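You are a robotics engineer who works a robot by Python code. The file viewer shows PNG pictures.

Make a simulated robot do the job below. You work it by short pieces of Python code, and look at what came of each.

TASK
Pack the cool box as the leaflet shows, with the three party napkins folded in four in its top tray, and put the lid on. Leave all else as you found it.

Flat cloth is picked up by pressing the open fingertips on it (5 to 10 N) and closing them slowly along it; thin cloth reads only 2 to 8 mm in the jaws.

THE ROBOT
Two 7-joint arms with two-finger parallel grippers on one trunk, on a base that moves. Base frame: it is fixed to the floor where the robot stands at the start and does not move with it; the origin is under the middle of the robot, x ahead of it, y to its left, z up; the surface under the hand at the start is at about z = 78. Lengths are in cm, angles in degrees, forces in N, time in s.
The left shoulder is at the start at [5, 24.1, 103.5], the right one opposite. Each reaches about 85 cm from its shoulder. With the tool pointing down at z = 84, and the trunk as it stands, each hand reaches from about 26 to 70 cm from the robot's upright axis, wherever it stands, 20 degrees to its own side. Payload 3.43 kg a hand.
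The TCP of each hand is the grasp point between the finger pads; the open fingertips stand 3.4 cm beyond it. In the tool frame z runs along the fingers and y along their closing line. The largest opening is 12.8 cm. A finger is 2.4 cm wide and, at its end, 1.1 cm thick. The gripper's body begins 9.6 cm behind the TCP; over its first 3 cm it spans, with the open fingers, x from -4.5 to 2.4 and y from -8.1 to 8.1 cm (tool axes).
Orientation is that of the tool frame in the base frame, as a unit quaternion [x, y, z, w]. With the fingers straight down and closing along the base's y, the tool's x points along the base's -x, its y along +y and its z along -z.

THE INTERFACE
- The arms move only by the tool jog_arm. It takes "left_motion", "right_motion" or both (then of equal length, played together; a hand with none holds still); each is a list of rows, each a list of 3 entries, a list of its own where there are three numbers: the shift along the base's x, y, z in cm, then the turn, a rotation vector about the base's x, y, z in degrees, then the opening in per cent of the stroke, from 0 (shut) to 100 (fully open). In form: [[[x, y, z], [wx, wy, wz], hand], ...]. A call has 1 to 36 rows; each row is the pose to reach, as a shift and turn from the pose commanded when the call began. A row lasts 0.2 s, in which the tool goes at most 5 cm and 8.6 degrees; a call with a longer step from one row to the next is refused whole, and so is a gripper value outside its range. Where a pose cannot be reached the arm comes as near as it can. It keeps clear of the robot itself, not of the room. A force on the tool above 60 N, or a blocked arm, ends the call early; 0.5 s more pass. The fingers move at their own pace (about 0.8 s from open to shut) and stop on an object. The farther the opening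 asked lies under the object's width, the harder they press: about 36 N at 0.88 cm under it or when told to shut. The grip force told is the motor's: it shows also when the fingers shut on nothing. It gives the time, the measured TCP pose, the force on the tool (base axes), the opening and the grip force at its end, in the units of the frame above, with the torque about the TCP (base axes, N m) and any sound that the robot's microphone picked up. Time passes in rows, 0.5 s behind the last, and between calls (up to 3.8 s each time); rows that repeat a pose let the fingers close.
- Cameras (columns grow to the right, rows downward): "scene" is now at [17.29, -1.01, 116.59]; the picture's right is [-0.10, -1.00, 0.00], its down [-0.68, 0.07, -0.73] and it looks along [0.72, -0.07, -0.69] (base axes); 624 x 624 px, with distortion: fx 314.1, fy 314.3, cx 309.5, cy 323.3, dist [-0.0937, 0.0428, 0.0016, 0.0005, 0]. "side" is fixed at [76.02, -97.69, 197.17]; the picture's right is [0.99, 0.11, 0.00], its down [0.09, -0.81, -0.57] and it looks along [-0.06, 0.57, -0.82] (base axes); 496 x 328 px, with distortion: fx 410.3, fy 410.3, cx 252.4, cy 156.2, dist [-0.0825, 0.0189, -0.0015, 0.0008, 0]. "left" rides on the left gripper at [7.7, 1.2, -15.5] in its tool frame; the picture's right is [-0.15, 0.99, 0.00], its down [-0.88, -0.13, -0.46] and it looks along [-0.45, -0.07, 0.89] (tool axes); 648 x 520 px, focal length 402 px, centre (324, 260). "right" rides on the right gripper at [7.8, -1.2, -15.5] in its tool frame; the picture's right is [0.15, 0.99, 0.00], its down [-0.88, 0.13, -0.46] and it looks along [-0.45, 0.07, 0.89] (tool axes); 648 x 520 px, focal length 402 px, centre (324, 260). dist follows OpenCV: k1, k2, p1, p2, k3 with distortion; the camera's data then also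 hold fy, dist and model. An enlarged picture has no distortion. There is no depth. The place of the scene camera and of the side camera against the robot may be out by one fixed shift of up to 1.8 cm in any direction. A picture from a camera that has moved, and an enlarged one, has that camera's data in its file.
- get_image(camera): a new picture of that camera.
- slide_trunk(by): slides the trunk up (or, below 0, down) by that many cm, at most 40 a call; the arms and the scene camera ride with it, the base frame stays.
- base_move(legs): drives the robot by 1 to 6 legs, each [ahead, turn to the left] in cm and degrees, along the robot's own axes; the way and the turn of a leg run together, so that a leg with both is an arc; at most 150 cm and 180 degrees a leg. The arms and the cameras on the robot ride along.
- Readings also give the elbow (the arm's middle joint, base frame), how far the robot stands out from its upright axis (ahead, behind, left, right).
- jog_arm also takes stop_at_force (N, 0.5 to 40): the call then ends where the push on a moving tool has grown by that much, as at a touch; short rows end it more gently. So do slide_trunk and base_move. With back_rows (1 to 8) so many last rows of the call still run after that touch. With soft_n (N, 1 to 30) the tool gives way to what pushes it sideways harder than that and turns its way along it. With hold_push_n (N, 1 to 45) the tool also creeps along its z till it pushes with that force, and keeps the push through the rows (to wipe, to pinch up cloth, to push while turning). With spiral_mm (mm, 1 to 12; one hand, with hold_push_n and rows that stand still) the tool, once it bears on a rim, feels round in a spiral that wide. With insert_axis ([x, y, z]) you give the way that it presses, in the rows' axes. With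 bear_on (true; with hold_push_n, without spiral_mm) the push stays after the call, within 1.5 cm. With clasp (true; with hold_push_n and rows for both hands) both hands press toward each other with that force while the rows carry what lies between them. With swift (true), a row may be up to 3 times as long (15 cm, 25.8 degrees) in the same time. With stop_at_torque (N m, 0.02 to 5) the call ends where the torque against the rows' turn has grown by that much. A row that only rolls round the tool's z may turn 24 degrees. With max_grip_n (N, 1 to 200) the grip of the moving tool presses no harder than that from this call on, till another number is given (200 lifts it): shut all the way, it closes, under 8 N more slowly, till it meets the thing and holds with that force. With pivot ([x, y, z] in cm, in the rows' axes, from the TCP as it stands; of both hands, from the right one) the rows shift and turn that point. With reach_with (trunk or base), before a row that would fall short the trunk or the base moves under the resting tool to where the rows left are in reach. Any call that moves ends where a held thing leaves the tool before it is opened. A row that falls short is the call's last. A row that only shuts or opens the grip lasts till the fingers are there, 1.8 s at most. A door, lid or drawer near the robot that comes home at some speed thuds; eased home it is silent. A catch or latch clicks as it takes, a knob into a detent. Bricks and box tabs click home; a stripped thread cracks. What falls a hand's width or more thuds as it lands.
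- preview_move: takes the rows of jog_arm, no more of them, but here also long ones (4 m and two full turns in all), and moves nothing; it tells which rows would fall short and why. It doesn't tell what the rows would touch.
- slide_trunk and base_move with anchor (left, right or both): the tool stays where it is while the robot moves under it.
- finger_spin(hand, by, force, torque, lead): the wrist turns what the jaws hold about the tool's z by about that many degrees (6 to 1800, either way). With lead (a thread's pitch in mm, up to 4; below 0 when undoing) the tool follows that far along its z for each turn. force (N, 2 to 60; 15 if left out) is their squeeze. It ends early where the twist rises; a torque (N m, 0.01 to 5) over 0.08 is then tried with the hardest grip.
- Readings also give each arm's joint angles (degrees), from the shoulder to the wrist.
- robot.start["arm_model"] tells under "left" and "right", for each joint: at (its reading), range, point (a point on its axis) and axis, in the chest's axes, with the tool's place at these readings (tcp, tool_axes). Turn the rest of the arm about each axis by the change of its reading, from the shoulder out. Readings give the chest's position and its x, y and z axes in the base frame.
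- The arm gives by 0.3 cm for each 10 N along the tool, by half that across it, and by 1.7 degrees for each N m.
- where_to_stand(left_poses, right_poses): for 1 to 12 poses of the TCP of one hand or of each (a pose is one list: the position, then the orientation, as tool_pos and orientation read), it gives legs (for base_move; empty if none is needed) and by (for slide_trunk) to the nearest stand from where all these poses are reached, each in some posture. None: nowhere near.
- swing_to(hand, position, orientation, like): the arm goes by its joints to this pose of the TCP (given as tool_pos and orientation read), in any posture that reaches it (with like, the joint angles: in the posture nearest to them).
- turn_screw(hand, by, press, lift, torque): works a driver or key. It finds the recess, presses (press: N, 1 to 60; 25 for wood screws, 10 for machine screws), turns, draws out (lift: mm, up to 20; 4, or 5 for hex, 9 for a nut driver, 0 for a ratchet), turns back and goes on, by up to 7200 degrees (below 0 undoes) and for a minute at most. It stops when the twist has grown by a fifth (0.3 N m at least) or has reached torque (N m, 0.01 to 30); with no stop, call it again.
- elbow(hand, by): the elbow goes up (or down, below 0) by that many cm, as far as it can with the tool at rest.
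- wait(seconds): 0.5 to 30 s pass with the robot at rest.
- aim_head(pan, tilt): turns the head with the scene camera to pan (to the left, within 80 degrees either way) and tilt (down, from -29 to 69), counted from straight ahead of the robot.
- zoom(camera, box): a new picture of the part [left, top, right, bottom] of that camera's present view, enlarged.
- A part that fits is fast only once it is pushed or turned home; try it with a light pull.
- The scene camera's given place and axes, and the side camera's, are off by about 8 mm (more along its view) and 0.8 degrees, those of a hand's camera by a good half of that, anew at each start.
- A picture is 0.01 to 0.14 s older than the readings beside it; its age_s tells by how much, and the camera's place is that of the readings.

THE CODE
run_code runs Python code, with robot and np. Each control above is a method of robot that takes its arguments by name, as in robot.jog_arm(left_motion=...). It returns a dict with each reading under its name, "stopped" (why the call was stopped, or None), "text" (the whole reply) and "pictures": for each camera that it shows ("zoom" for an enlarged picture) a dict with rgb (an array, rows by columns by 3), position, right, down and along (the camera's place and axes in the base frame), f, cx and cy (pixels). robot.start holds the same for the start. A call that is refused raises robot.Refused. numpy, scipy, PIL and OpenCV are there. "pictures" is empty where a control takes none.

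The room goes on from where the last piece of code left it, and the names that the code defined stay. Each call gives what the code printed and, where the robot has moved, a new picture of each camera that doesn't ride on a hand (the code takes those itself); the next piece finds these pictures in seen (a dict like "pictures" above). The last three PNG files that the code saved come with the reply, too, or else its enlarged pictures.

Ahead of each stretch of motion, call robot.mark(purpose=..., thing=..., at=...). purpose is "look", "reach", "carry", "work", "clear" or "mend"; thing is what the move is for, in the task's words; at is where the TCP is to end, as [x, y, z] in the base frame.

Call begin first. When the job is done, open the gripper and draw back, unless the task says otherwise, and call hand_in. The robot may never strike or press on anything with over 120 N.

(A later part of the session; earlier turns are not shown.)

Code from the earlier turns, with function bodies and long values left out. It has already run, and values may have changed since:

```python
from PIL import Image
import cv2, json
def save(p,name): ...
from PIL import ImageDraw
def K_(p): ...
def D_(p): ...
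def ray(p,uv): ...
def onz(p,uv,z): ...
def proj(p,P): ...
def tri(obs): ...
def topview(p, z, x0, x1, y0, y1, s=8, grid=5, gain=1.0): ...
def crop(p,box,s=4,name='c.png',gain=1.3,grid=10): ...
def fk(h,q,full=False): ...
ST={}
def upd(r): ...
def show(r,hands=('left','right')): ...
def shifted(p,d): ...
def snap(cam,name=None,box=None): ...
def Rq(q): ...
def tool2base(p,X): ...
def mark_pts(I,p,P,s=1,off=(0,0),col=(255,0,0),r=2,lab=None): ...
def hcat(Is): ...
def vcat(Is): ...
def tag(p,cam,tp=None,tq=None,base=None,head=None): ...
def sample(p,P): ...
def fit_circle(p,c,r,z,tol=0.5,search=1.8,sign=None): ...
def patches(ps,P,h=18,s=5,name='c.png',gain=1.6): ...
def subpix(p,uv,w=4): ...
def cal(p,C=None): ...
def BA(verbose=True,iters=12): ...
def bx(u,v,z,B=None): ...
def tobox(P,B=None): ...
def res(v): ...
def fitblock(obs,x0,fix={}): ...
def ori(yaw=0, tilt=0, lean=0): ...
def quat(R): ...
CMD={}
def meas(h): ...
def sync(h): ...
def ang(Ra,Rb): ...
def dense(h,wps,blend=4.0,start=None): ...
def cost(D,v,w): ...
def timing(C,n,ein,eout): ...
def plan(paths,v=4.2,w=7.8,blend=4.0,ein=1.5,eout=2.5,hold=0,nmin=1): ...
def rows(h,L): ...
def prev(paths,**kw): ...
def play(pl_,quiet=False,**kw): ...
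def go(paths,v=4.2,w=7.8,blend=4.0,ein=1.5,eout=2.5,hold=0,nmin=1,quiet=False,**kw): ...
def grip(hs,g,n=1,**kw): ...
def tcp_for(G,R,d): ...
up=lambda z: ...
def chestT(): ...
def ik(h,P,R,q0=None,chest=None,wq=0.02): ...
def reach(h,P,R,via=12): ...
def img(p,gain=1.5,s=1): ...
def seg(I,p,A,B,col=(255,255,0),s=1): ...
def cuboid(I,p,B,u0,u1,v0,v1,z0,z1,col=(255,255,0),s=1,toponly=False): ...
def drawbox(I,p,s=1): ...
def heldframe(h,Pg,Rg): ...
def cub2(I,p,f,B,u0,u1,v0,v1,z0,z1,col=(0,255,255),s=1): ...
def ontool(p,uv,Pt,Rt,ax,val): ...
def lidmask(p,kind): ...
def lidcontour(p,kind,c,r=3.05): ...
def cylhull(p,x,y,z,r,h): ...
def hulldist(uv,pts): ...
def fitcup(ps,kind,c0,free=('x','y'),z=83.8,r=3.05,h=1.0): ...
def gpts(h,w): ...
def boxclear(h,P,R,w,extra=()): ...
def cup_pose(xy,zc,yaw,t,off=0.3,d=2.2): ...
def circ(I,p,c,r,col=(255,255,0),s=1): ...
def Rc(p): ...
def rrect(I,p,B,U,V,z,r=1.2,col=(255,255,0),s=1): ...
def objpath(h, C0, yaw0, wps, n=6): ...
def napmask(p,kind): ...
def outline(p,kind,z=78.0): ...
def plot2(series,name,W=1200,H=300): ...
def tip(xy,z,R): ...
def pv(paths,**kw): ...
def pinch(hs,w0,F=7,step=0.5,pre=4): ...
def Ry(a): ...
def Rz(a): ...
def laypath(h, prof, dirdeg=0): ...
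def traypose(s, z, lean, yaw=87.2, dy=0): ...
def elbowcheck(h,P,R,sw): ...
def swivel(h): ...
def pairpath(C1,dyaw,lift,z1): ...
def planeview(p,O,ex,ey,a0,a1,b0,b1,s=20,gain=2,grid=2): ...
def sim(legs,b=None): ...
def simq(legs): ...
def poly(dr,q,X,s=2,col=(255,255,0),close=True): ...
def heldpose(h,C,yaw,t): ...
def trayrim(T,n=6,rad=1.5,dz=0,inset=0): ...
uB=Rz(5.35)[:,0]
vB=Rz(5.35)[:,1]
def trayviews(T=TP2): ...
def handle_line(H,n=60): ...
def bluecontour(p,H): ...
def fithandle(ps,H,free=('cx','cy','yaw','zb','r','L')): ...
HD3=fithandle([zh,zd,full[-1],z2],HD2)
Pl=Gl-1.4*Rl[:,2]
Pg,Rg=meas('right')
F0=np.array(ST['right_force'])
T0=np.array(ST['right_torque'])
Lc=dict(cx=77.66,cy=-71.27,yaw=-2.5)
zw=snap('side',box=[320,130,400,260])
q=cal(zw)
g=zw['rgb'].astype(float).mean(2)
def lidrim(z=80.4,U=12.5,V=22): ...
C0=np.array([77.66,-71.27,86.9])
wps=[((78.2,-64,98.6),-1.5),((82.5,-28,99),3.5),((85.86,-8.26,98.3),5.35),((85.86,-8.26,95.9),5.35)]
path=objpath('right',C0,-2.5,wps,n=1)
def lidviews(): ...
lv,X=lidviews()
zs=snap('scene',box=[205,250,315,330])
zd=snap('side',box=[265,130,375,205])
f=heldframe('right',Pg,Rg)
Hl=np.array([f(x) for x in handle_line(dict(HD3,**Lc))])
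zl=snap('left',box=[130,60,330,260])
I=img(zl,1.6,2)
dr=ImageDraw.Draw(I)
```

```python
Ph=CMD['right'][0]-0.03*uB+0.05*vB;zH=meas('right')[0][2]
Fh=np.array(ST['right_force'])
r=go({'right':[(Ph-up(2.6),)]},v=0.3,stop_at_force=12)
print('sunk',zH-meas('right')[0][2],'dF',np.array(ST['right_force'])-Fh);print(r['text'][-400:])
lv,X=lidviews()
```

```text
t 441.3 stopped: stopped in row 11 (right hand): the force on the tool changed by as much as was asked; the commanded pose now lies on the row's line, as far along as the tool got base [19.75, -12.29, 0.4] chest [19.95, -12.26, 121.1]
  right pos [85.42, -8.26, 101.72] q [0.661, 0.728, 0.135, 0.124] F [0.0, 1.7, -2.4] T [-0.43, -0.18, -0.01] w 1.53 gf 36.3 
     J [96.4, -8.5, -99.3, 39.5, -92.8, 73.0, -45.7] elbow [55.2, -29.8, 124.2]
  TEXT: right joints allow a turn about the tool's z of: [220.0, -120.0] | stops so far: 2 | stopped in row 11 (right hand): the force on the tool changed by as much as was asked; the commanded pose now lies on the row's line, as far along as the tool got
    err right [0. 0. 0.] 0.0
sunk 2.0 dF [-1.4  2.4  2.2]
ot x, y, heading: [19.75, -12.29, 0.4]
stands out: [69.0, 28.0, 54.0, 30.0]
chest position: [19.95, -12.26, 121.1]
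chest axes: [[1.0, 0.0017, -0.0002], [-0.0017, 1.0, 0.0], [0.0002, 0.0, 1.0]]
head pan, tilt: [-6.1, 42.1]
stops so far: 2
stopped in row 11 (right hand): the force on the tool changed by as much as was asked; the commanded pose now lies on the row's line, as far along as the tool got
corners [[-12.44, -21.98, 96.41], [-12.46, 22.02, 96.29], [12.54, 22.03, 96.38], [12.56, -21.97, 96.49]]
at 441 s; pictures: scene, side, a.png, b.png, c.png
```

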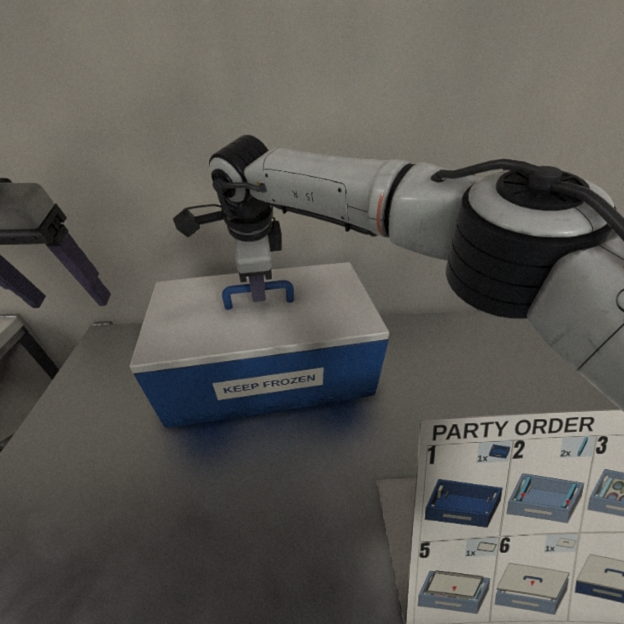

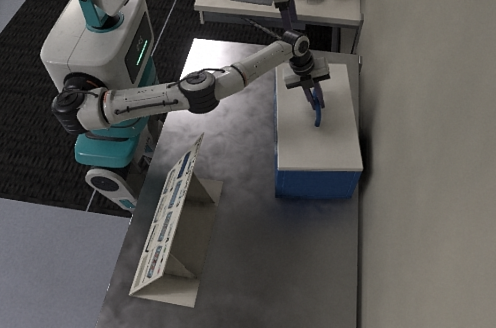

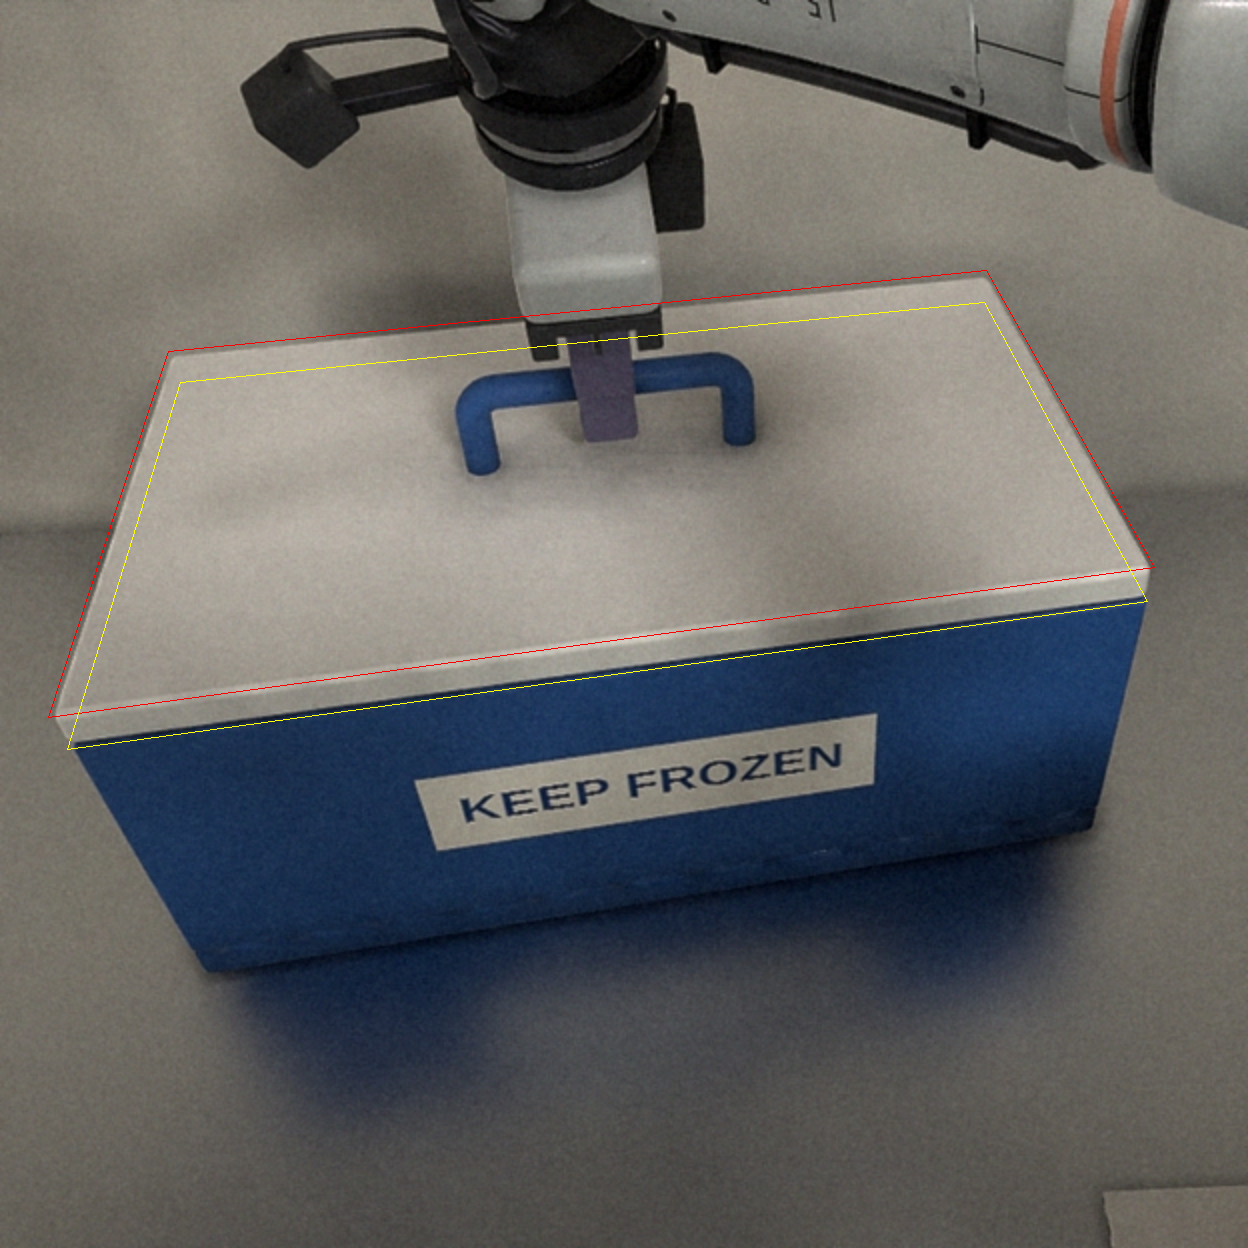

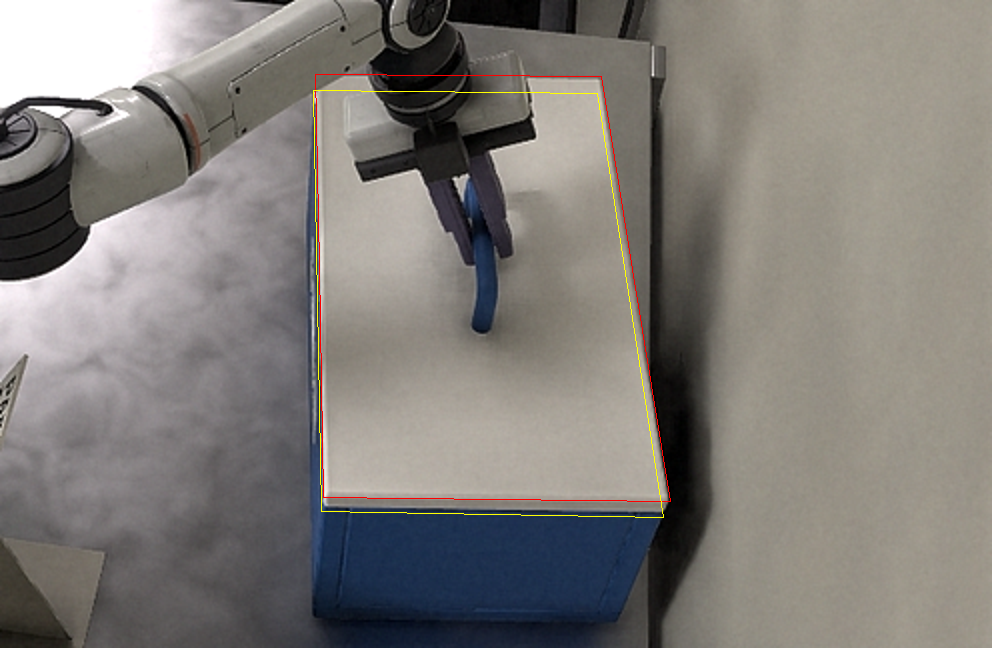

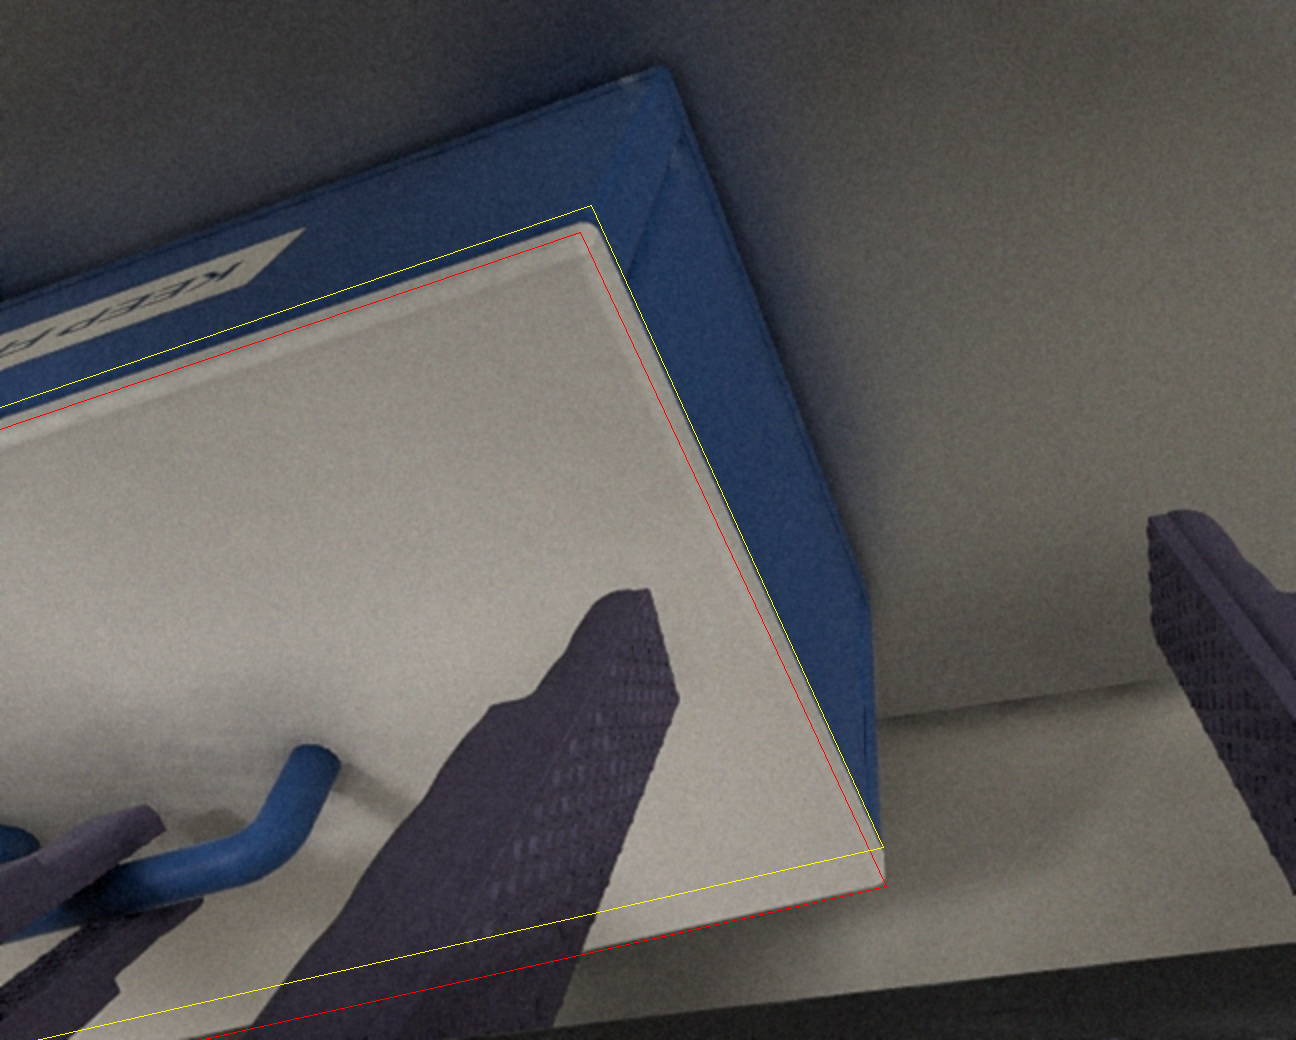

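```python
def seam(name):
    za=snap('scene',box=[120,345,175,400]);zb=snap('scene',box=[345,310,400,365]);zc=snap('side',box=[265,150,305,190]);zd=snap('side',box=[335,150,375,190])
    out=[]
    for p in(za,zb,zc,zd):
        I=img(p,1.8,1);dr=ImageDraw.Draw(I)
        for u,v in[(-12.5,-22),(-12.5,22),(12.5,-22)]:
            for z in(94.43,95.43,96.43):
                x,y=proj(cal(p),np.array([bx(u,v,z)]))[0];dr.ellipse([x-2,y-2,x+2,y+2],fill=(255,0,0))
        out.append(I)
    hcat(out[:2]).save(name+'1.png');hcat(out[2:]).save(name+'2.png');return za,zb,zc,zd
s0=seam('s')
```

```text
at 441 s; pictures: s1.png, s2.png
```

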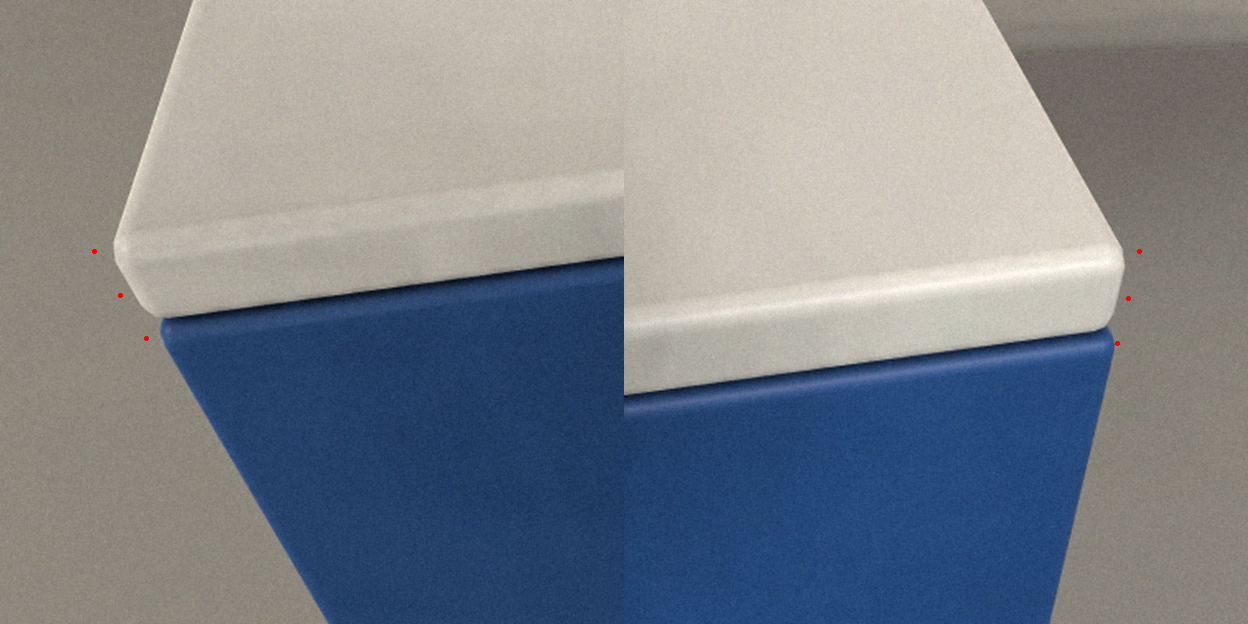

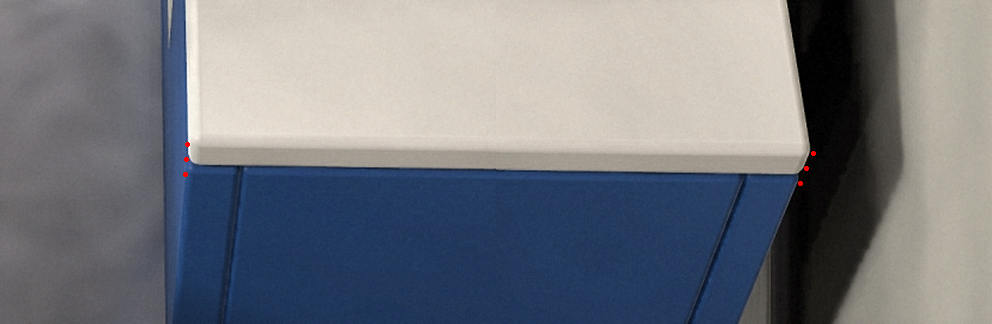

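```python
Pc=CMD['right'][0].copy();z1=meas('right')[0][2]
robot.mark(purpose='work',thing='lid',at=[float(v) for v in Pc-up(0.2)])
r=go({'right':[(Pc-up(0.75),)]},v=0.2,hold=2)
print('sunk',z1-meas('right')[0][2]);print([l for l in r['text'].split('\n') if 'sound' in l or 'click' in l or 'mean' in l])
s1=seam('s')
```

```text
t 443.0 stopped: None base [19.75, -12.29, 0.4] chest [19.83, -12.27, 121.12]
  right pos [85.42, -8.3, 101.72] q [0.661, 0.728, 0.136, 0.125] F [0.7, 0.8, 11.0] T [-0.21, 0.19, 0.02] w 1.53 gf 35.9 
     J [96.2, -8.6, -99.2, 39.2, -92.9, 72.9, -45.9] elbow [55.2, -29.7, 124.1]
  TEXT: right joints allow a turn about the tool's z of: [210.0, -120.0] | stops so far: 2
    err right [ 0.   -0.04  0.75] 0.16
sunk 0.0
['left_mean force: [-0.19, -1.0, -0.7]', 'right_mean force: [0.67, 0.86, 10.9]']
at 443 s; pictures: scene, side, s1.png, s2.png
```

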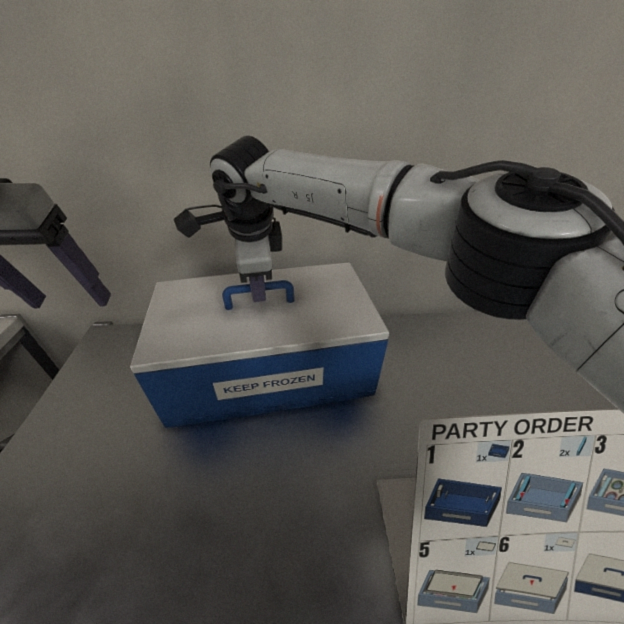

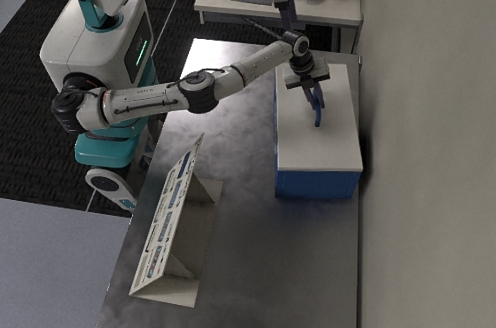

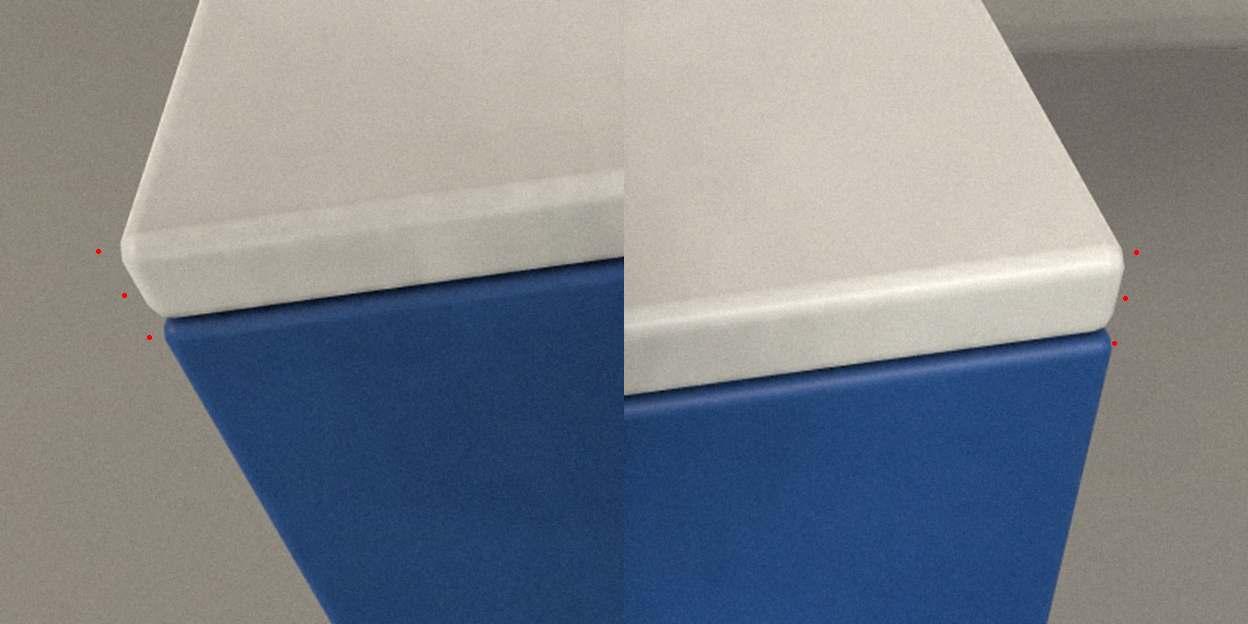

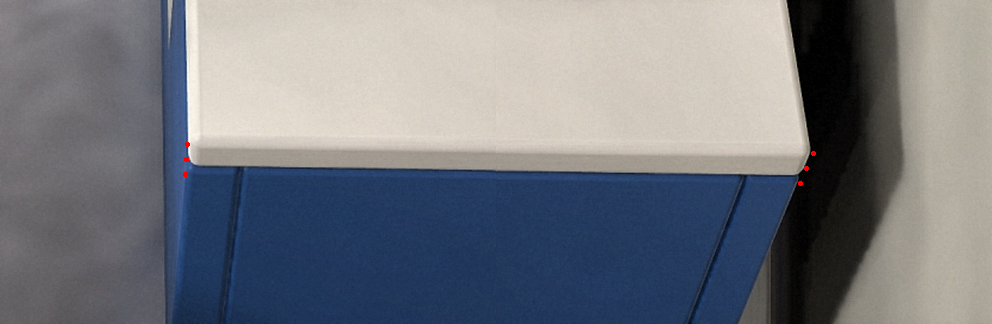

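```python
r=go({'right':[(Pc-up(1.85),)]},v=0.25,hold=2)
print('sunk',z1-meas('right')[0][2]);print([l for l in r['text'].split('\n') if 'sound' in l or 'click' in l or 'mean' in l])
s2=seam('s')
```

```text
t 444.7 stopped: None base [19.75, -12.29, 0.4] chest [19.64, -12.29, 121.12]
  right pos [85.4, -8.3, 101.7] q [0.66, 0.726, 0.143, 0.131] F [-0.7, -1.0, 27.7] T [-0.21, 0.1, 0.06] w 1.53 gf 35.5 
     J [96.1, -8.0, -99.6, 40.6, -93.7, 71.9, -44.7] elbow [55.2, -30.1, 124.0]
  TEXT: right joints allow a turn about the tool's z of: [210.0, -120.0] | stops so far: 2
    err right [-0.02 -0.04  1.83] 1.24
sunk 0.01999999999999602
['left_mean force: [-0.16, -0.97, -0.67]', 'right_mean force: [-0.72, -0.98, 27.67]']
at 445 s; pictures: scene, side, s1.png, s2.png
```

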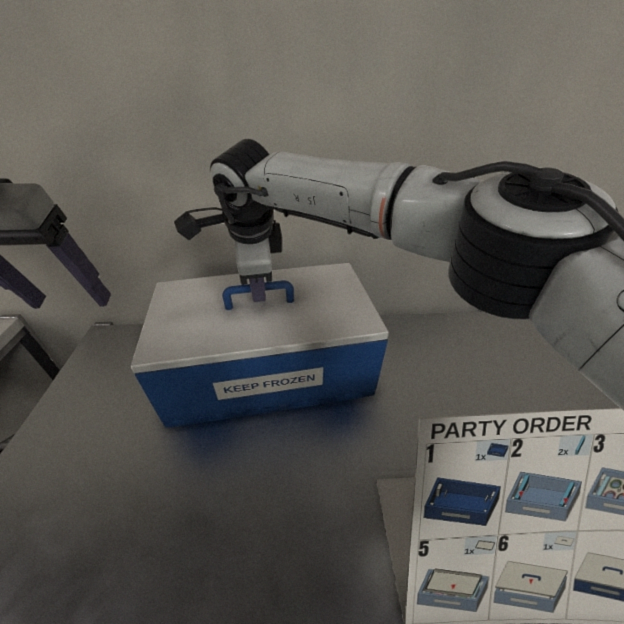

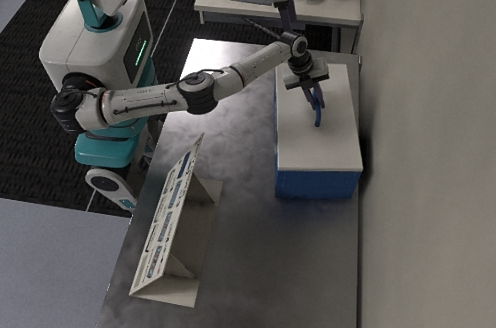

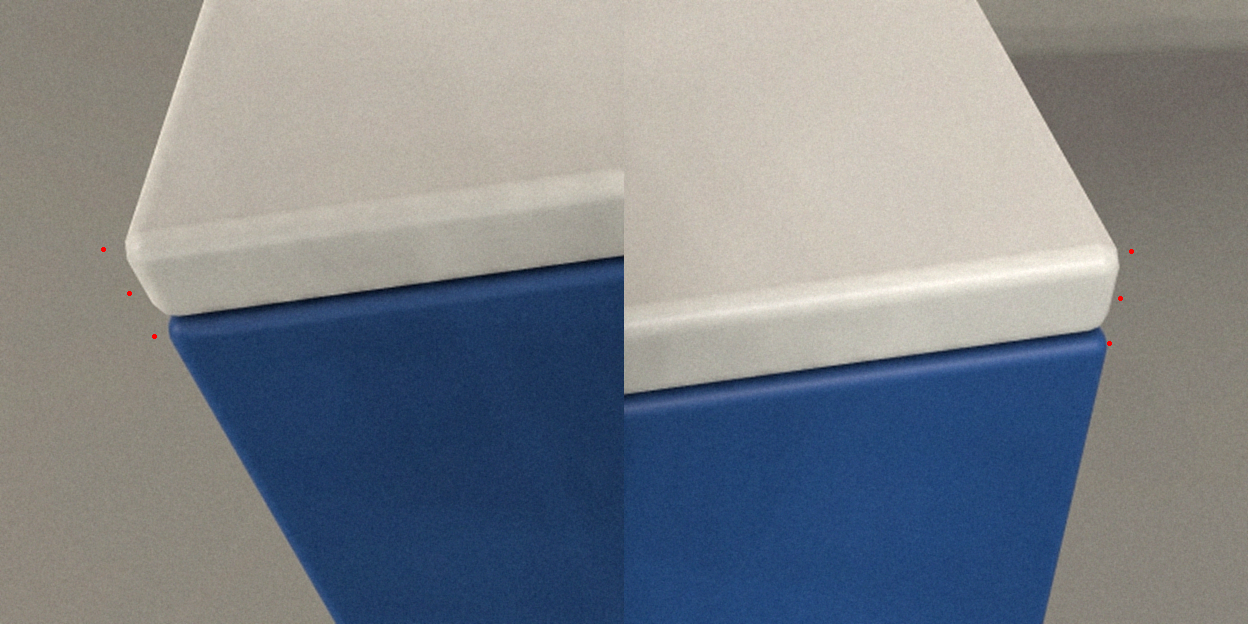

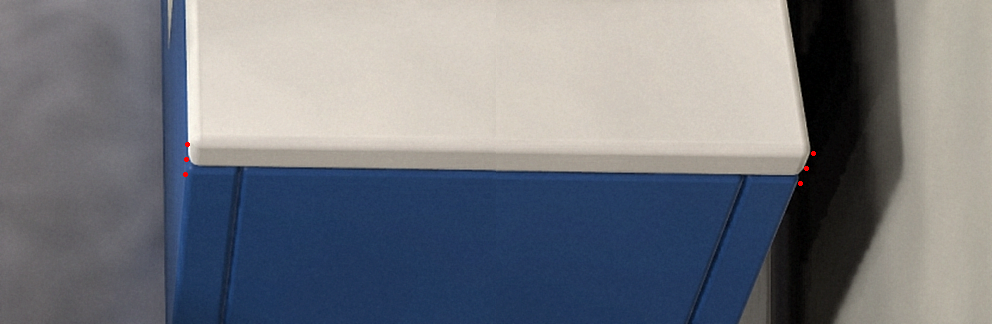

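```python
Rc2=CMD['right'][1].copy()
Pend=np.array([68,-20,116.])
robot.mark(purpose='clear',thing='lid',at=[float(v) for v in Pend])
r=play({'right':[[Pc-up(1.2),Rc2,0],[Pc-up(0.55),Rc2,0],[Pc-up(0.1),Rc2,0],[Pc-up(0.1),Rc2,0],[Pc-up(0.05),Rc2,3.6],[Pc-up(0.05),Rc2,3.6]]})
path=[(Pc-7*Rc2[:,2],Rc2,4.0),(Pend,ori(-65,5,18),8.0)]
print(pv({'right':path}))
r=go({'right':path},v=3.5)
s3=seam('s')
zs=snap('scene',box=[110,210,410,510]);I=img(zs,1.4,2);dr=ImageDraw.Draw(I)
poly(dr,cal(zs),[bx(u,v,96.43) for u,v in[(-12.5,-22),(-12.5,22),(12.5,22),(12.5,-22)]],col=(255,0,0));I.save('a.png')
```

```text
t 446.4 stopped: None base [19.75, -12.29, 0.4] chest [19.93, -12.26, 121.11]
  right pos [85.34, -8.29, 101.63] q [0.661, 0.728, 0.136, 0.123] F [-0.8, 1.0, -0.6] T [-0.18, -0.11, -0.08] w 3.63 gf 0.0 
     J [96.3, -8.2, -99.2, 40.0, -92.9, 72.9, -45.5] elbow [55.2, -29.9, 124.1]
  TEXT: right joints allow a turn about the tool's z of: [220.0, -120.0] | stops so far: 2
    err right [-0.08 -0.03 -0.04] 0.16
(5, 'every row is in reach')
t 448.9 stopped: None base [19.75, -12.29, 0.4] chest [19.93, -12.26, 121.11]
  right pos [67.98, -20.06, 115.97] q [0.526, 0.835, 0.108, 0.12] F [0.9, 0.1, -1.1] T [0.0, 0.17, -0.12] w 7.83 gf 0.0 
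     J [115.3, 28.2, -89.3, 99.9, -82.3, 89.9, -43.0] elbow [50.5, -49.2, 133.2]
  TEXT: right joints allow a turn about the tool's z of: [220.0, -130.0] | stops so far: 2
    err right [-0.02 -0.06 -0.03] 0.22
at 449 s; pictures: scene, side, s1.png, s2.png, a.png
```

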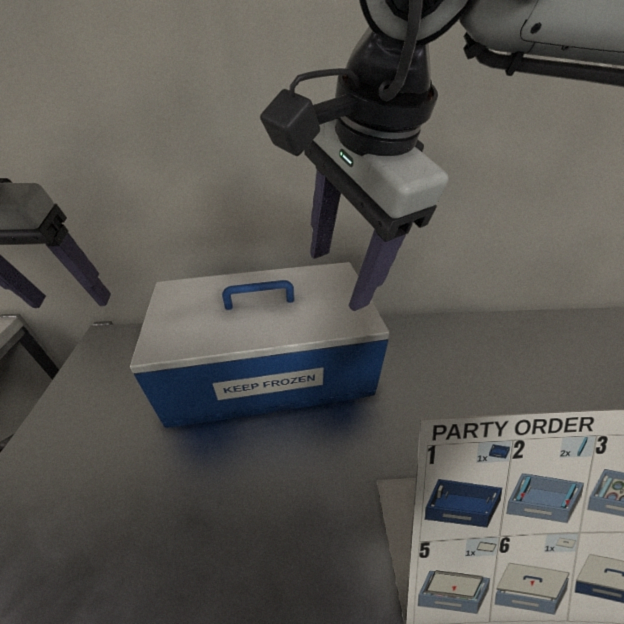

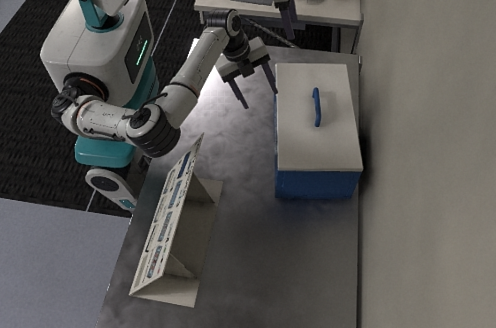

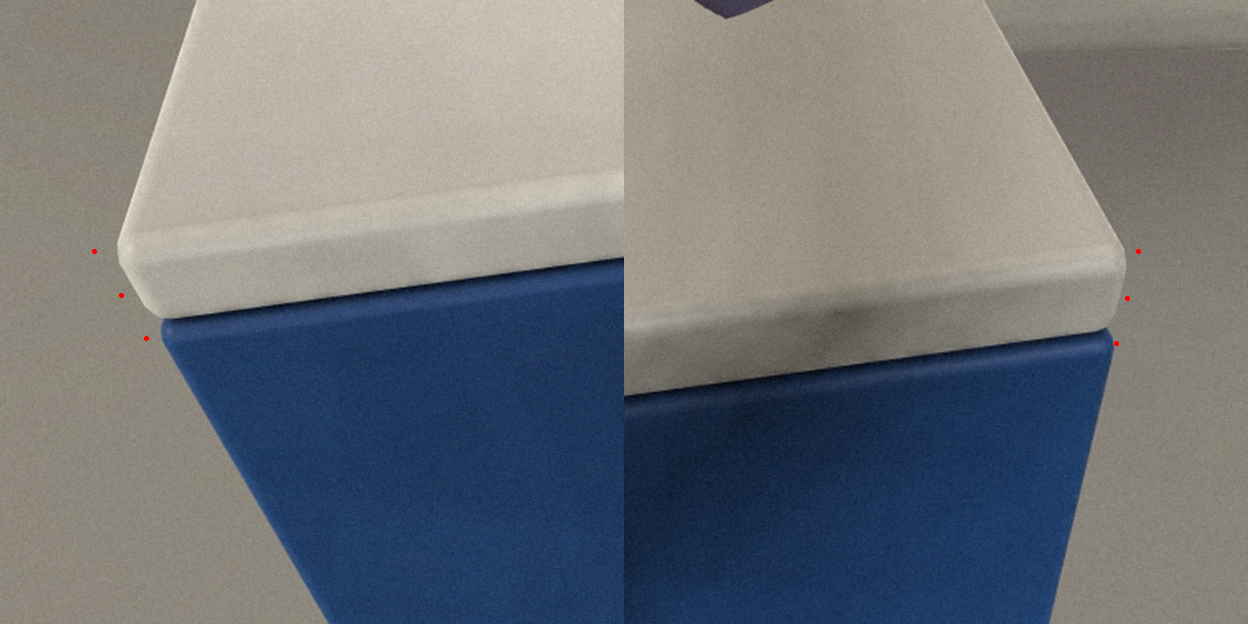

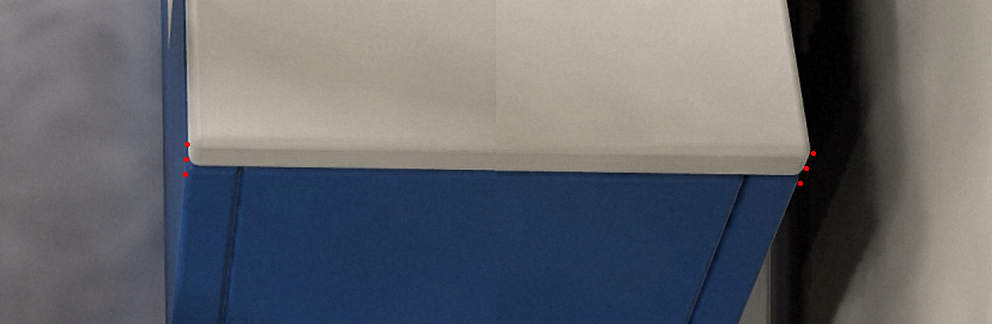

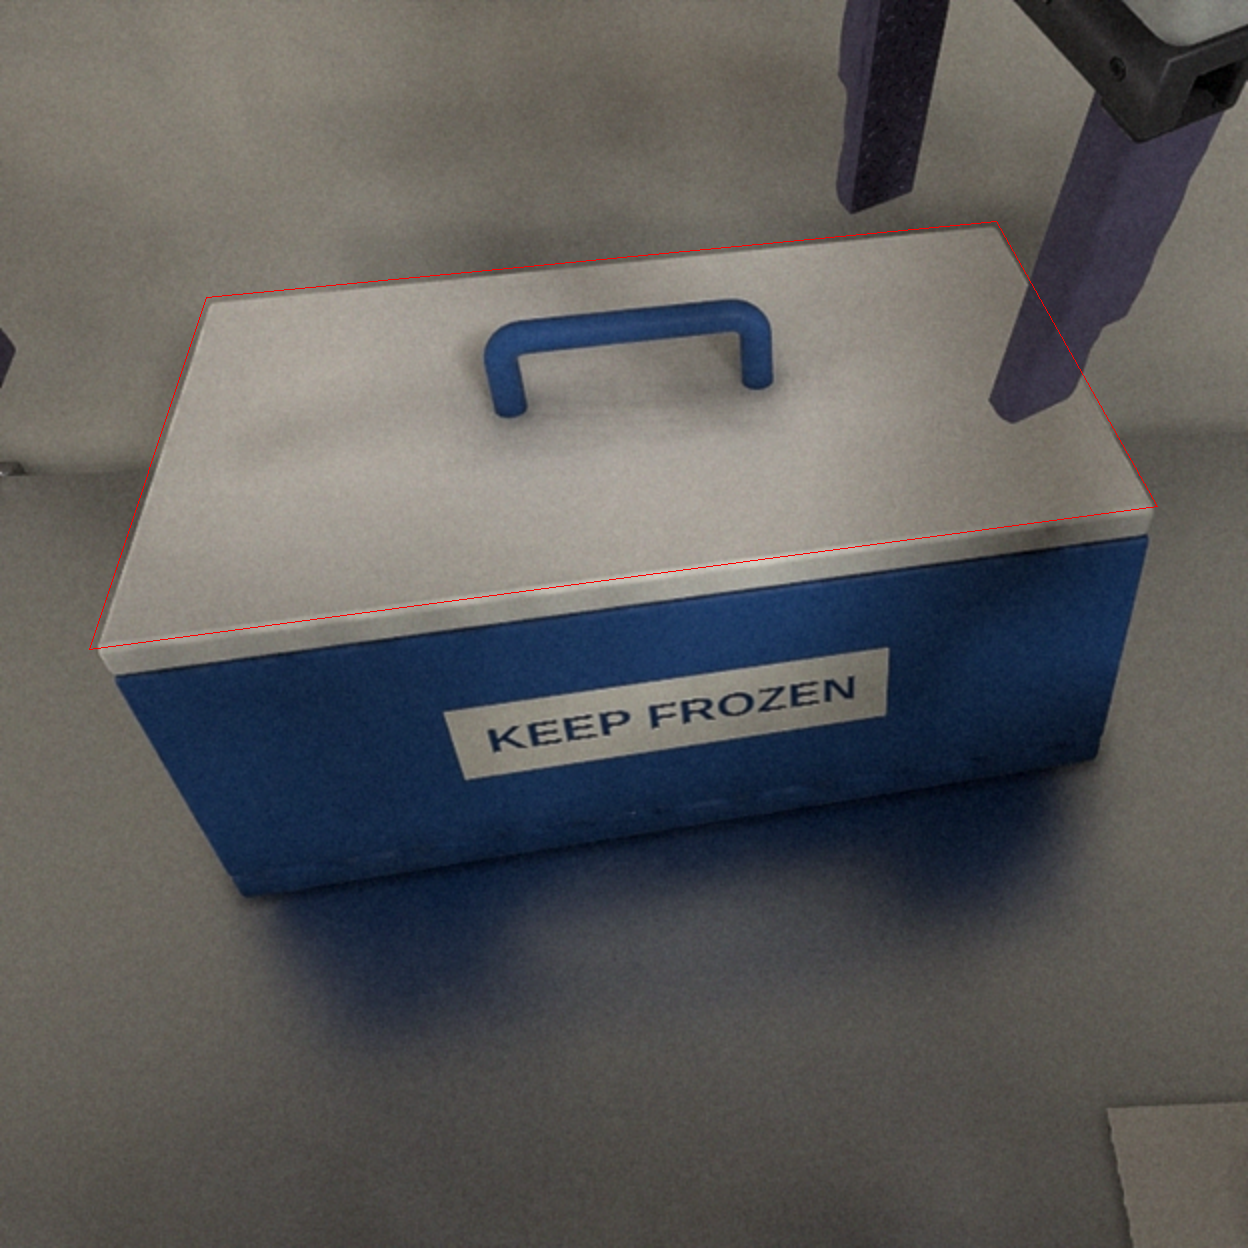

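```python
a=robot.start['pictures']['side']['rgb'];b=snap('side')['rgb']
Image.fromarray(np.hstack([a,b])).resize((1984,656),Image.BICUBIC).save('a.png')
for name,(x0,y0,x1,y1) in {'leaflet':(135,230,200,305),'box foot':(278,183,352,203)}.items():
    t=cv2.cvtColor(b[y0:y1,x0:x1],cv2.COLOR_RGB2GRAY);s=cv2.cvtColor(a[y0-6:y1+6,x0-6:x1+6],cv2.COLOR_RGB2GRAY)
    m=cv2.matchTemplate(s,t,cv2.TM_CCOEFF_NORMED);k=np.unravel_index(m.argmax(),m.shape);print(name,'shift px',k[1]-6,k[0]-6,round(float(m.max()),2))
```

```text
leaflet shift px 0 0 0.99
box foot shift px 0 0 0.86
at 449 s; pictures: a.png
```

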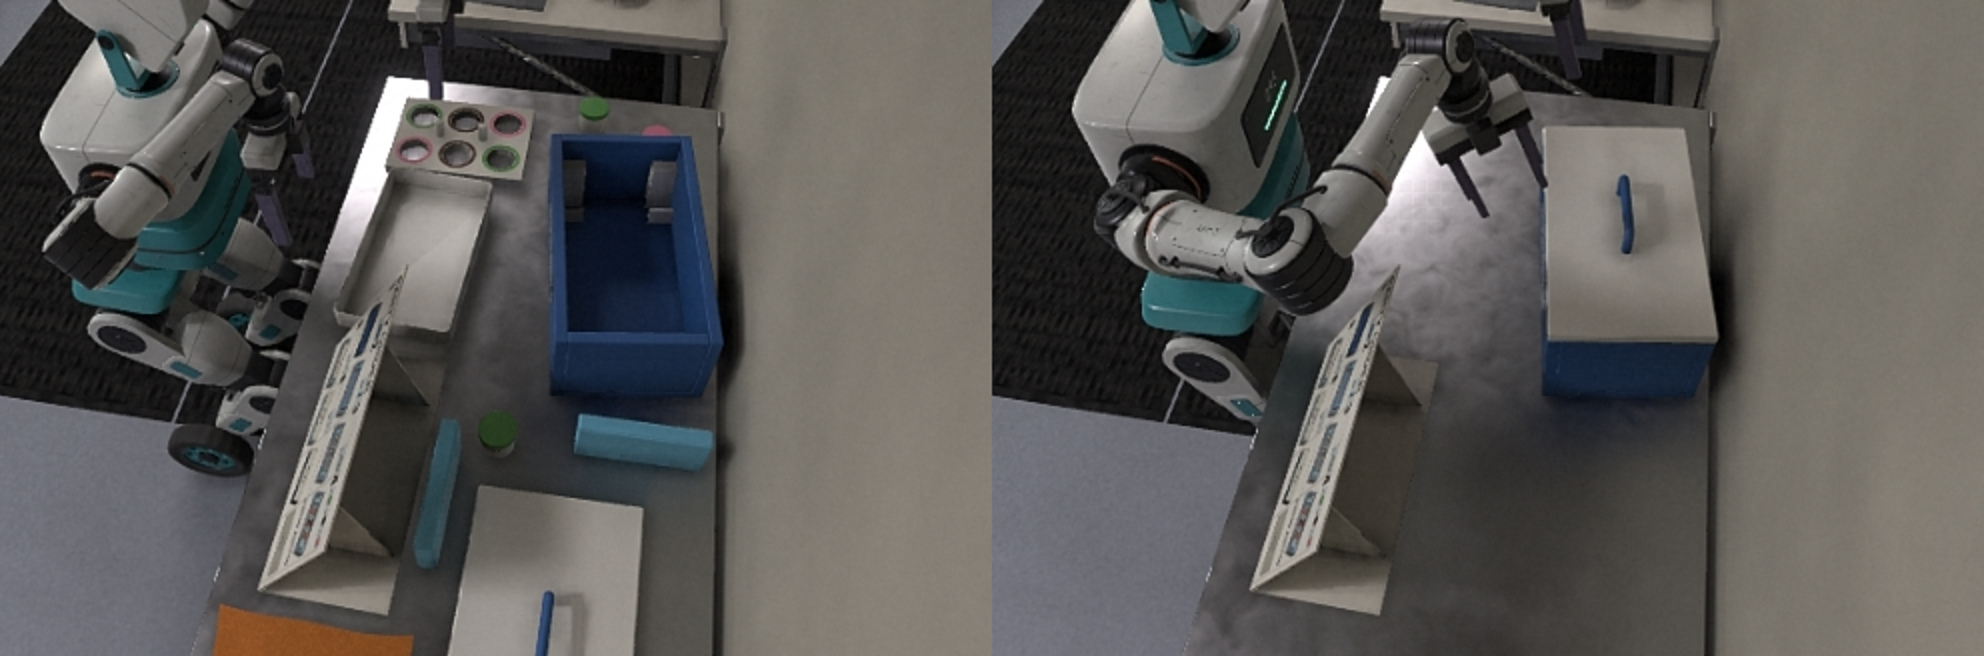

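Request:
hand_in()

```text
Handed in.
```

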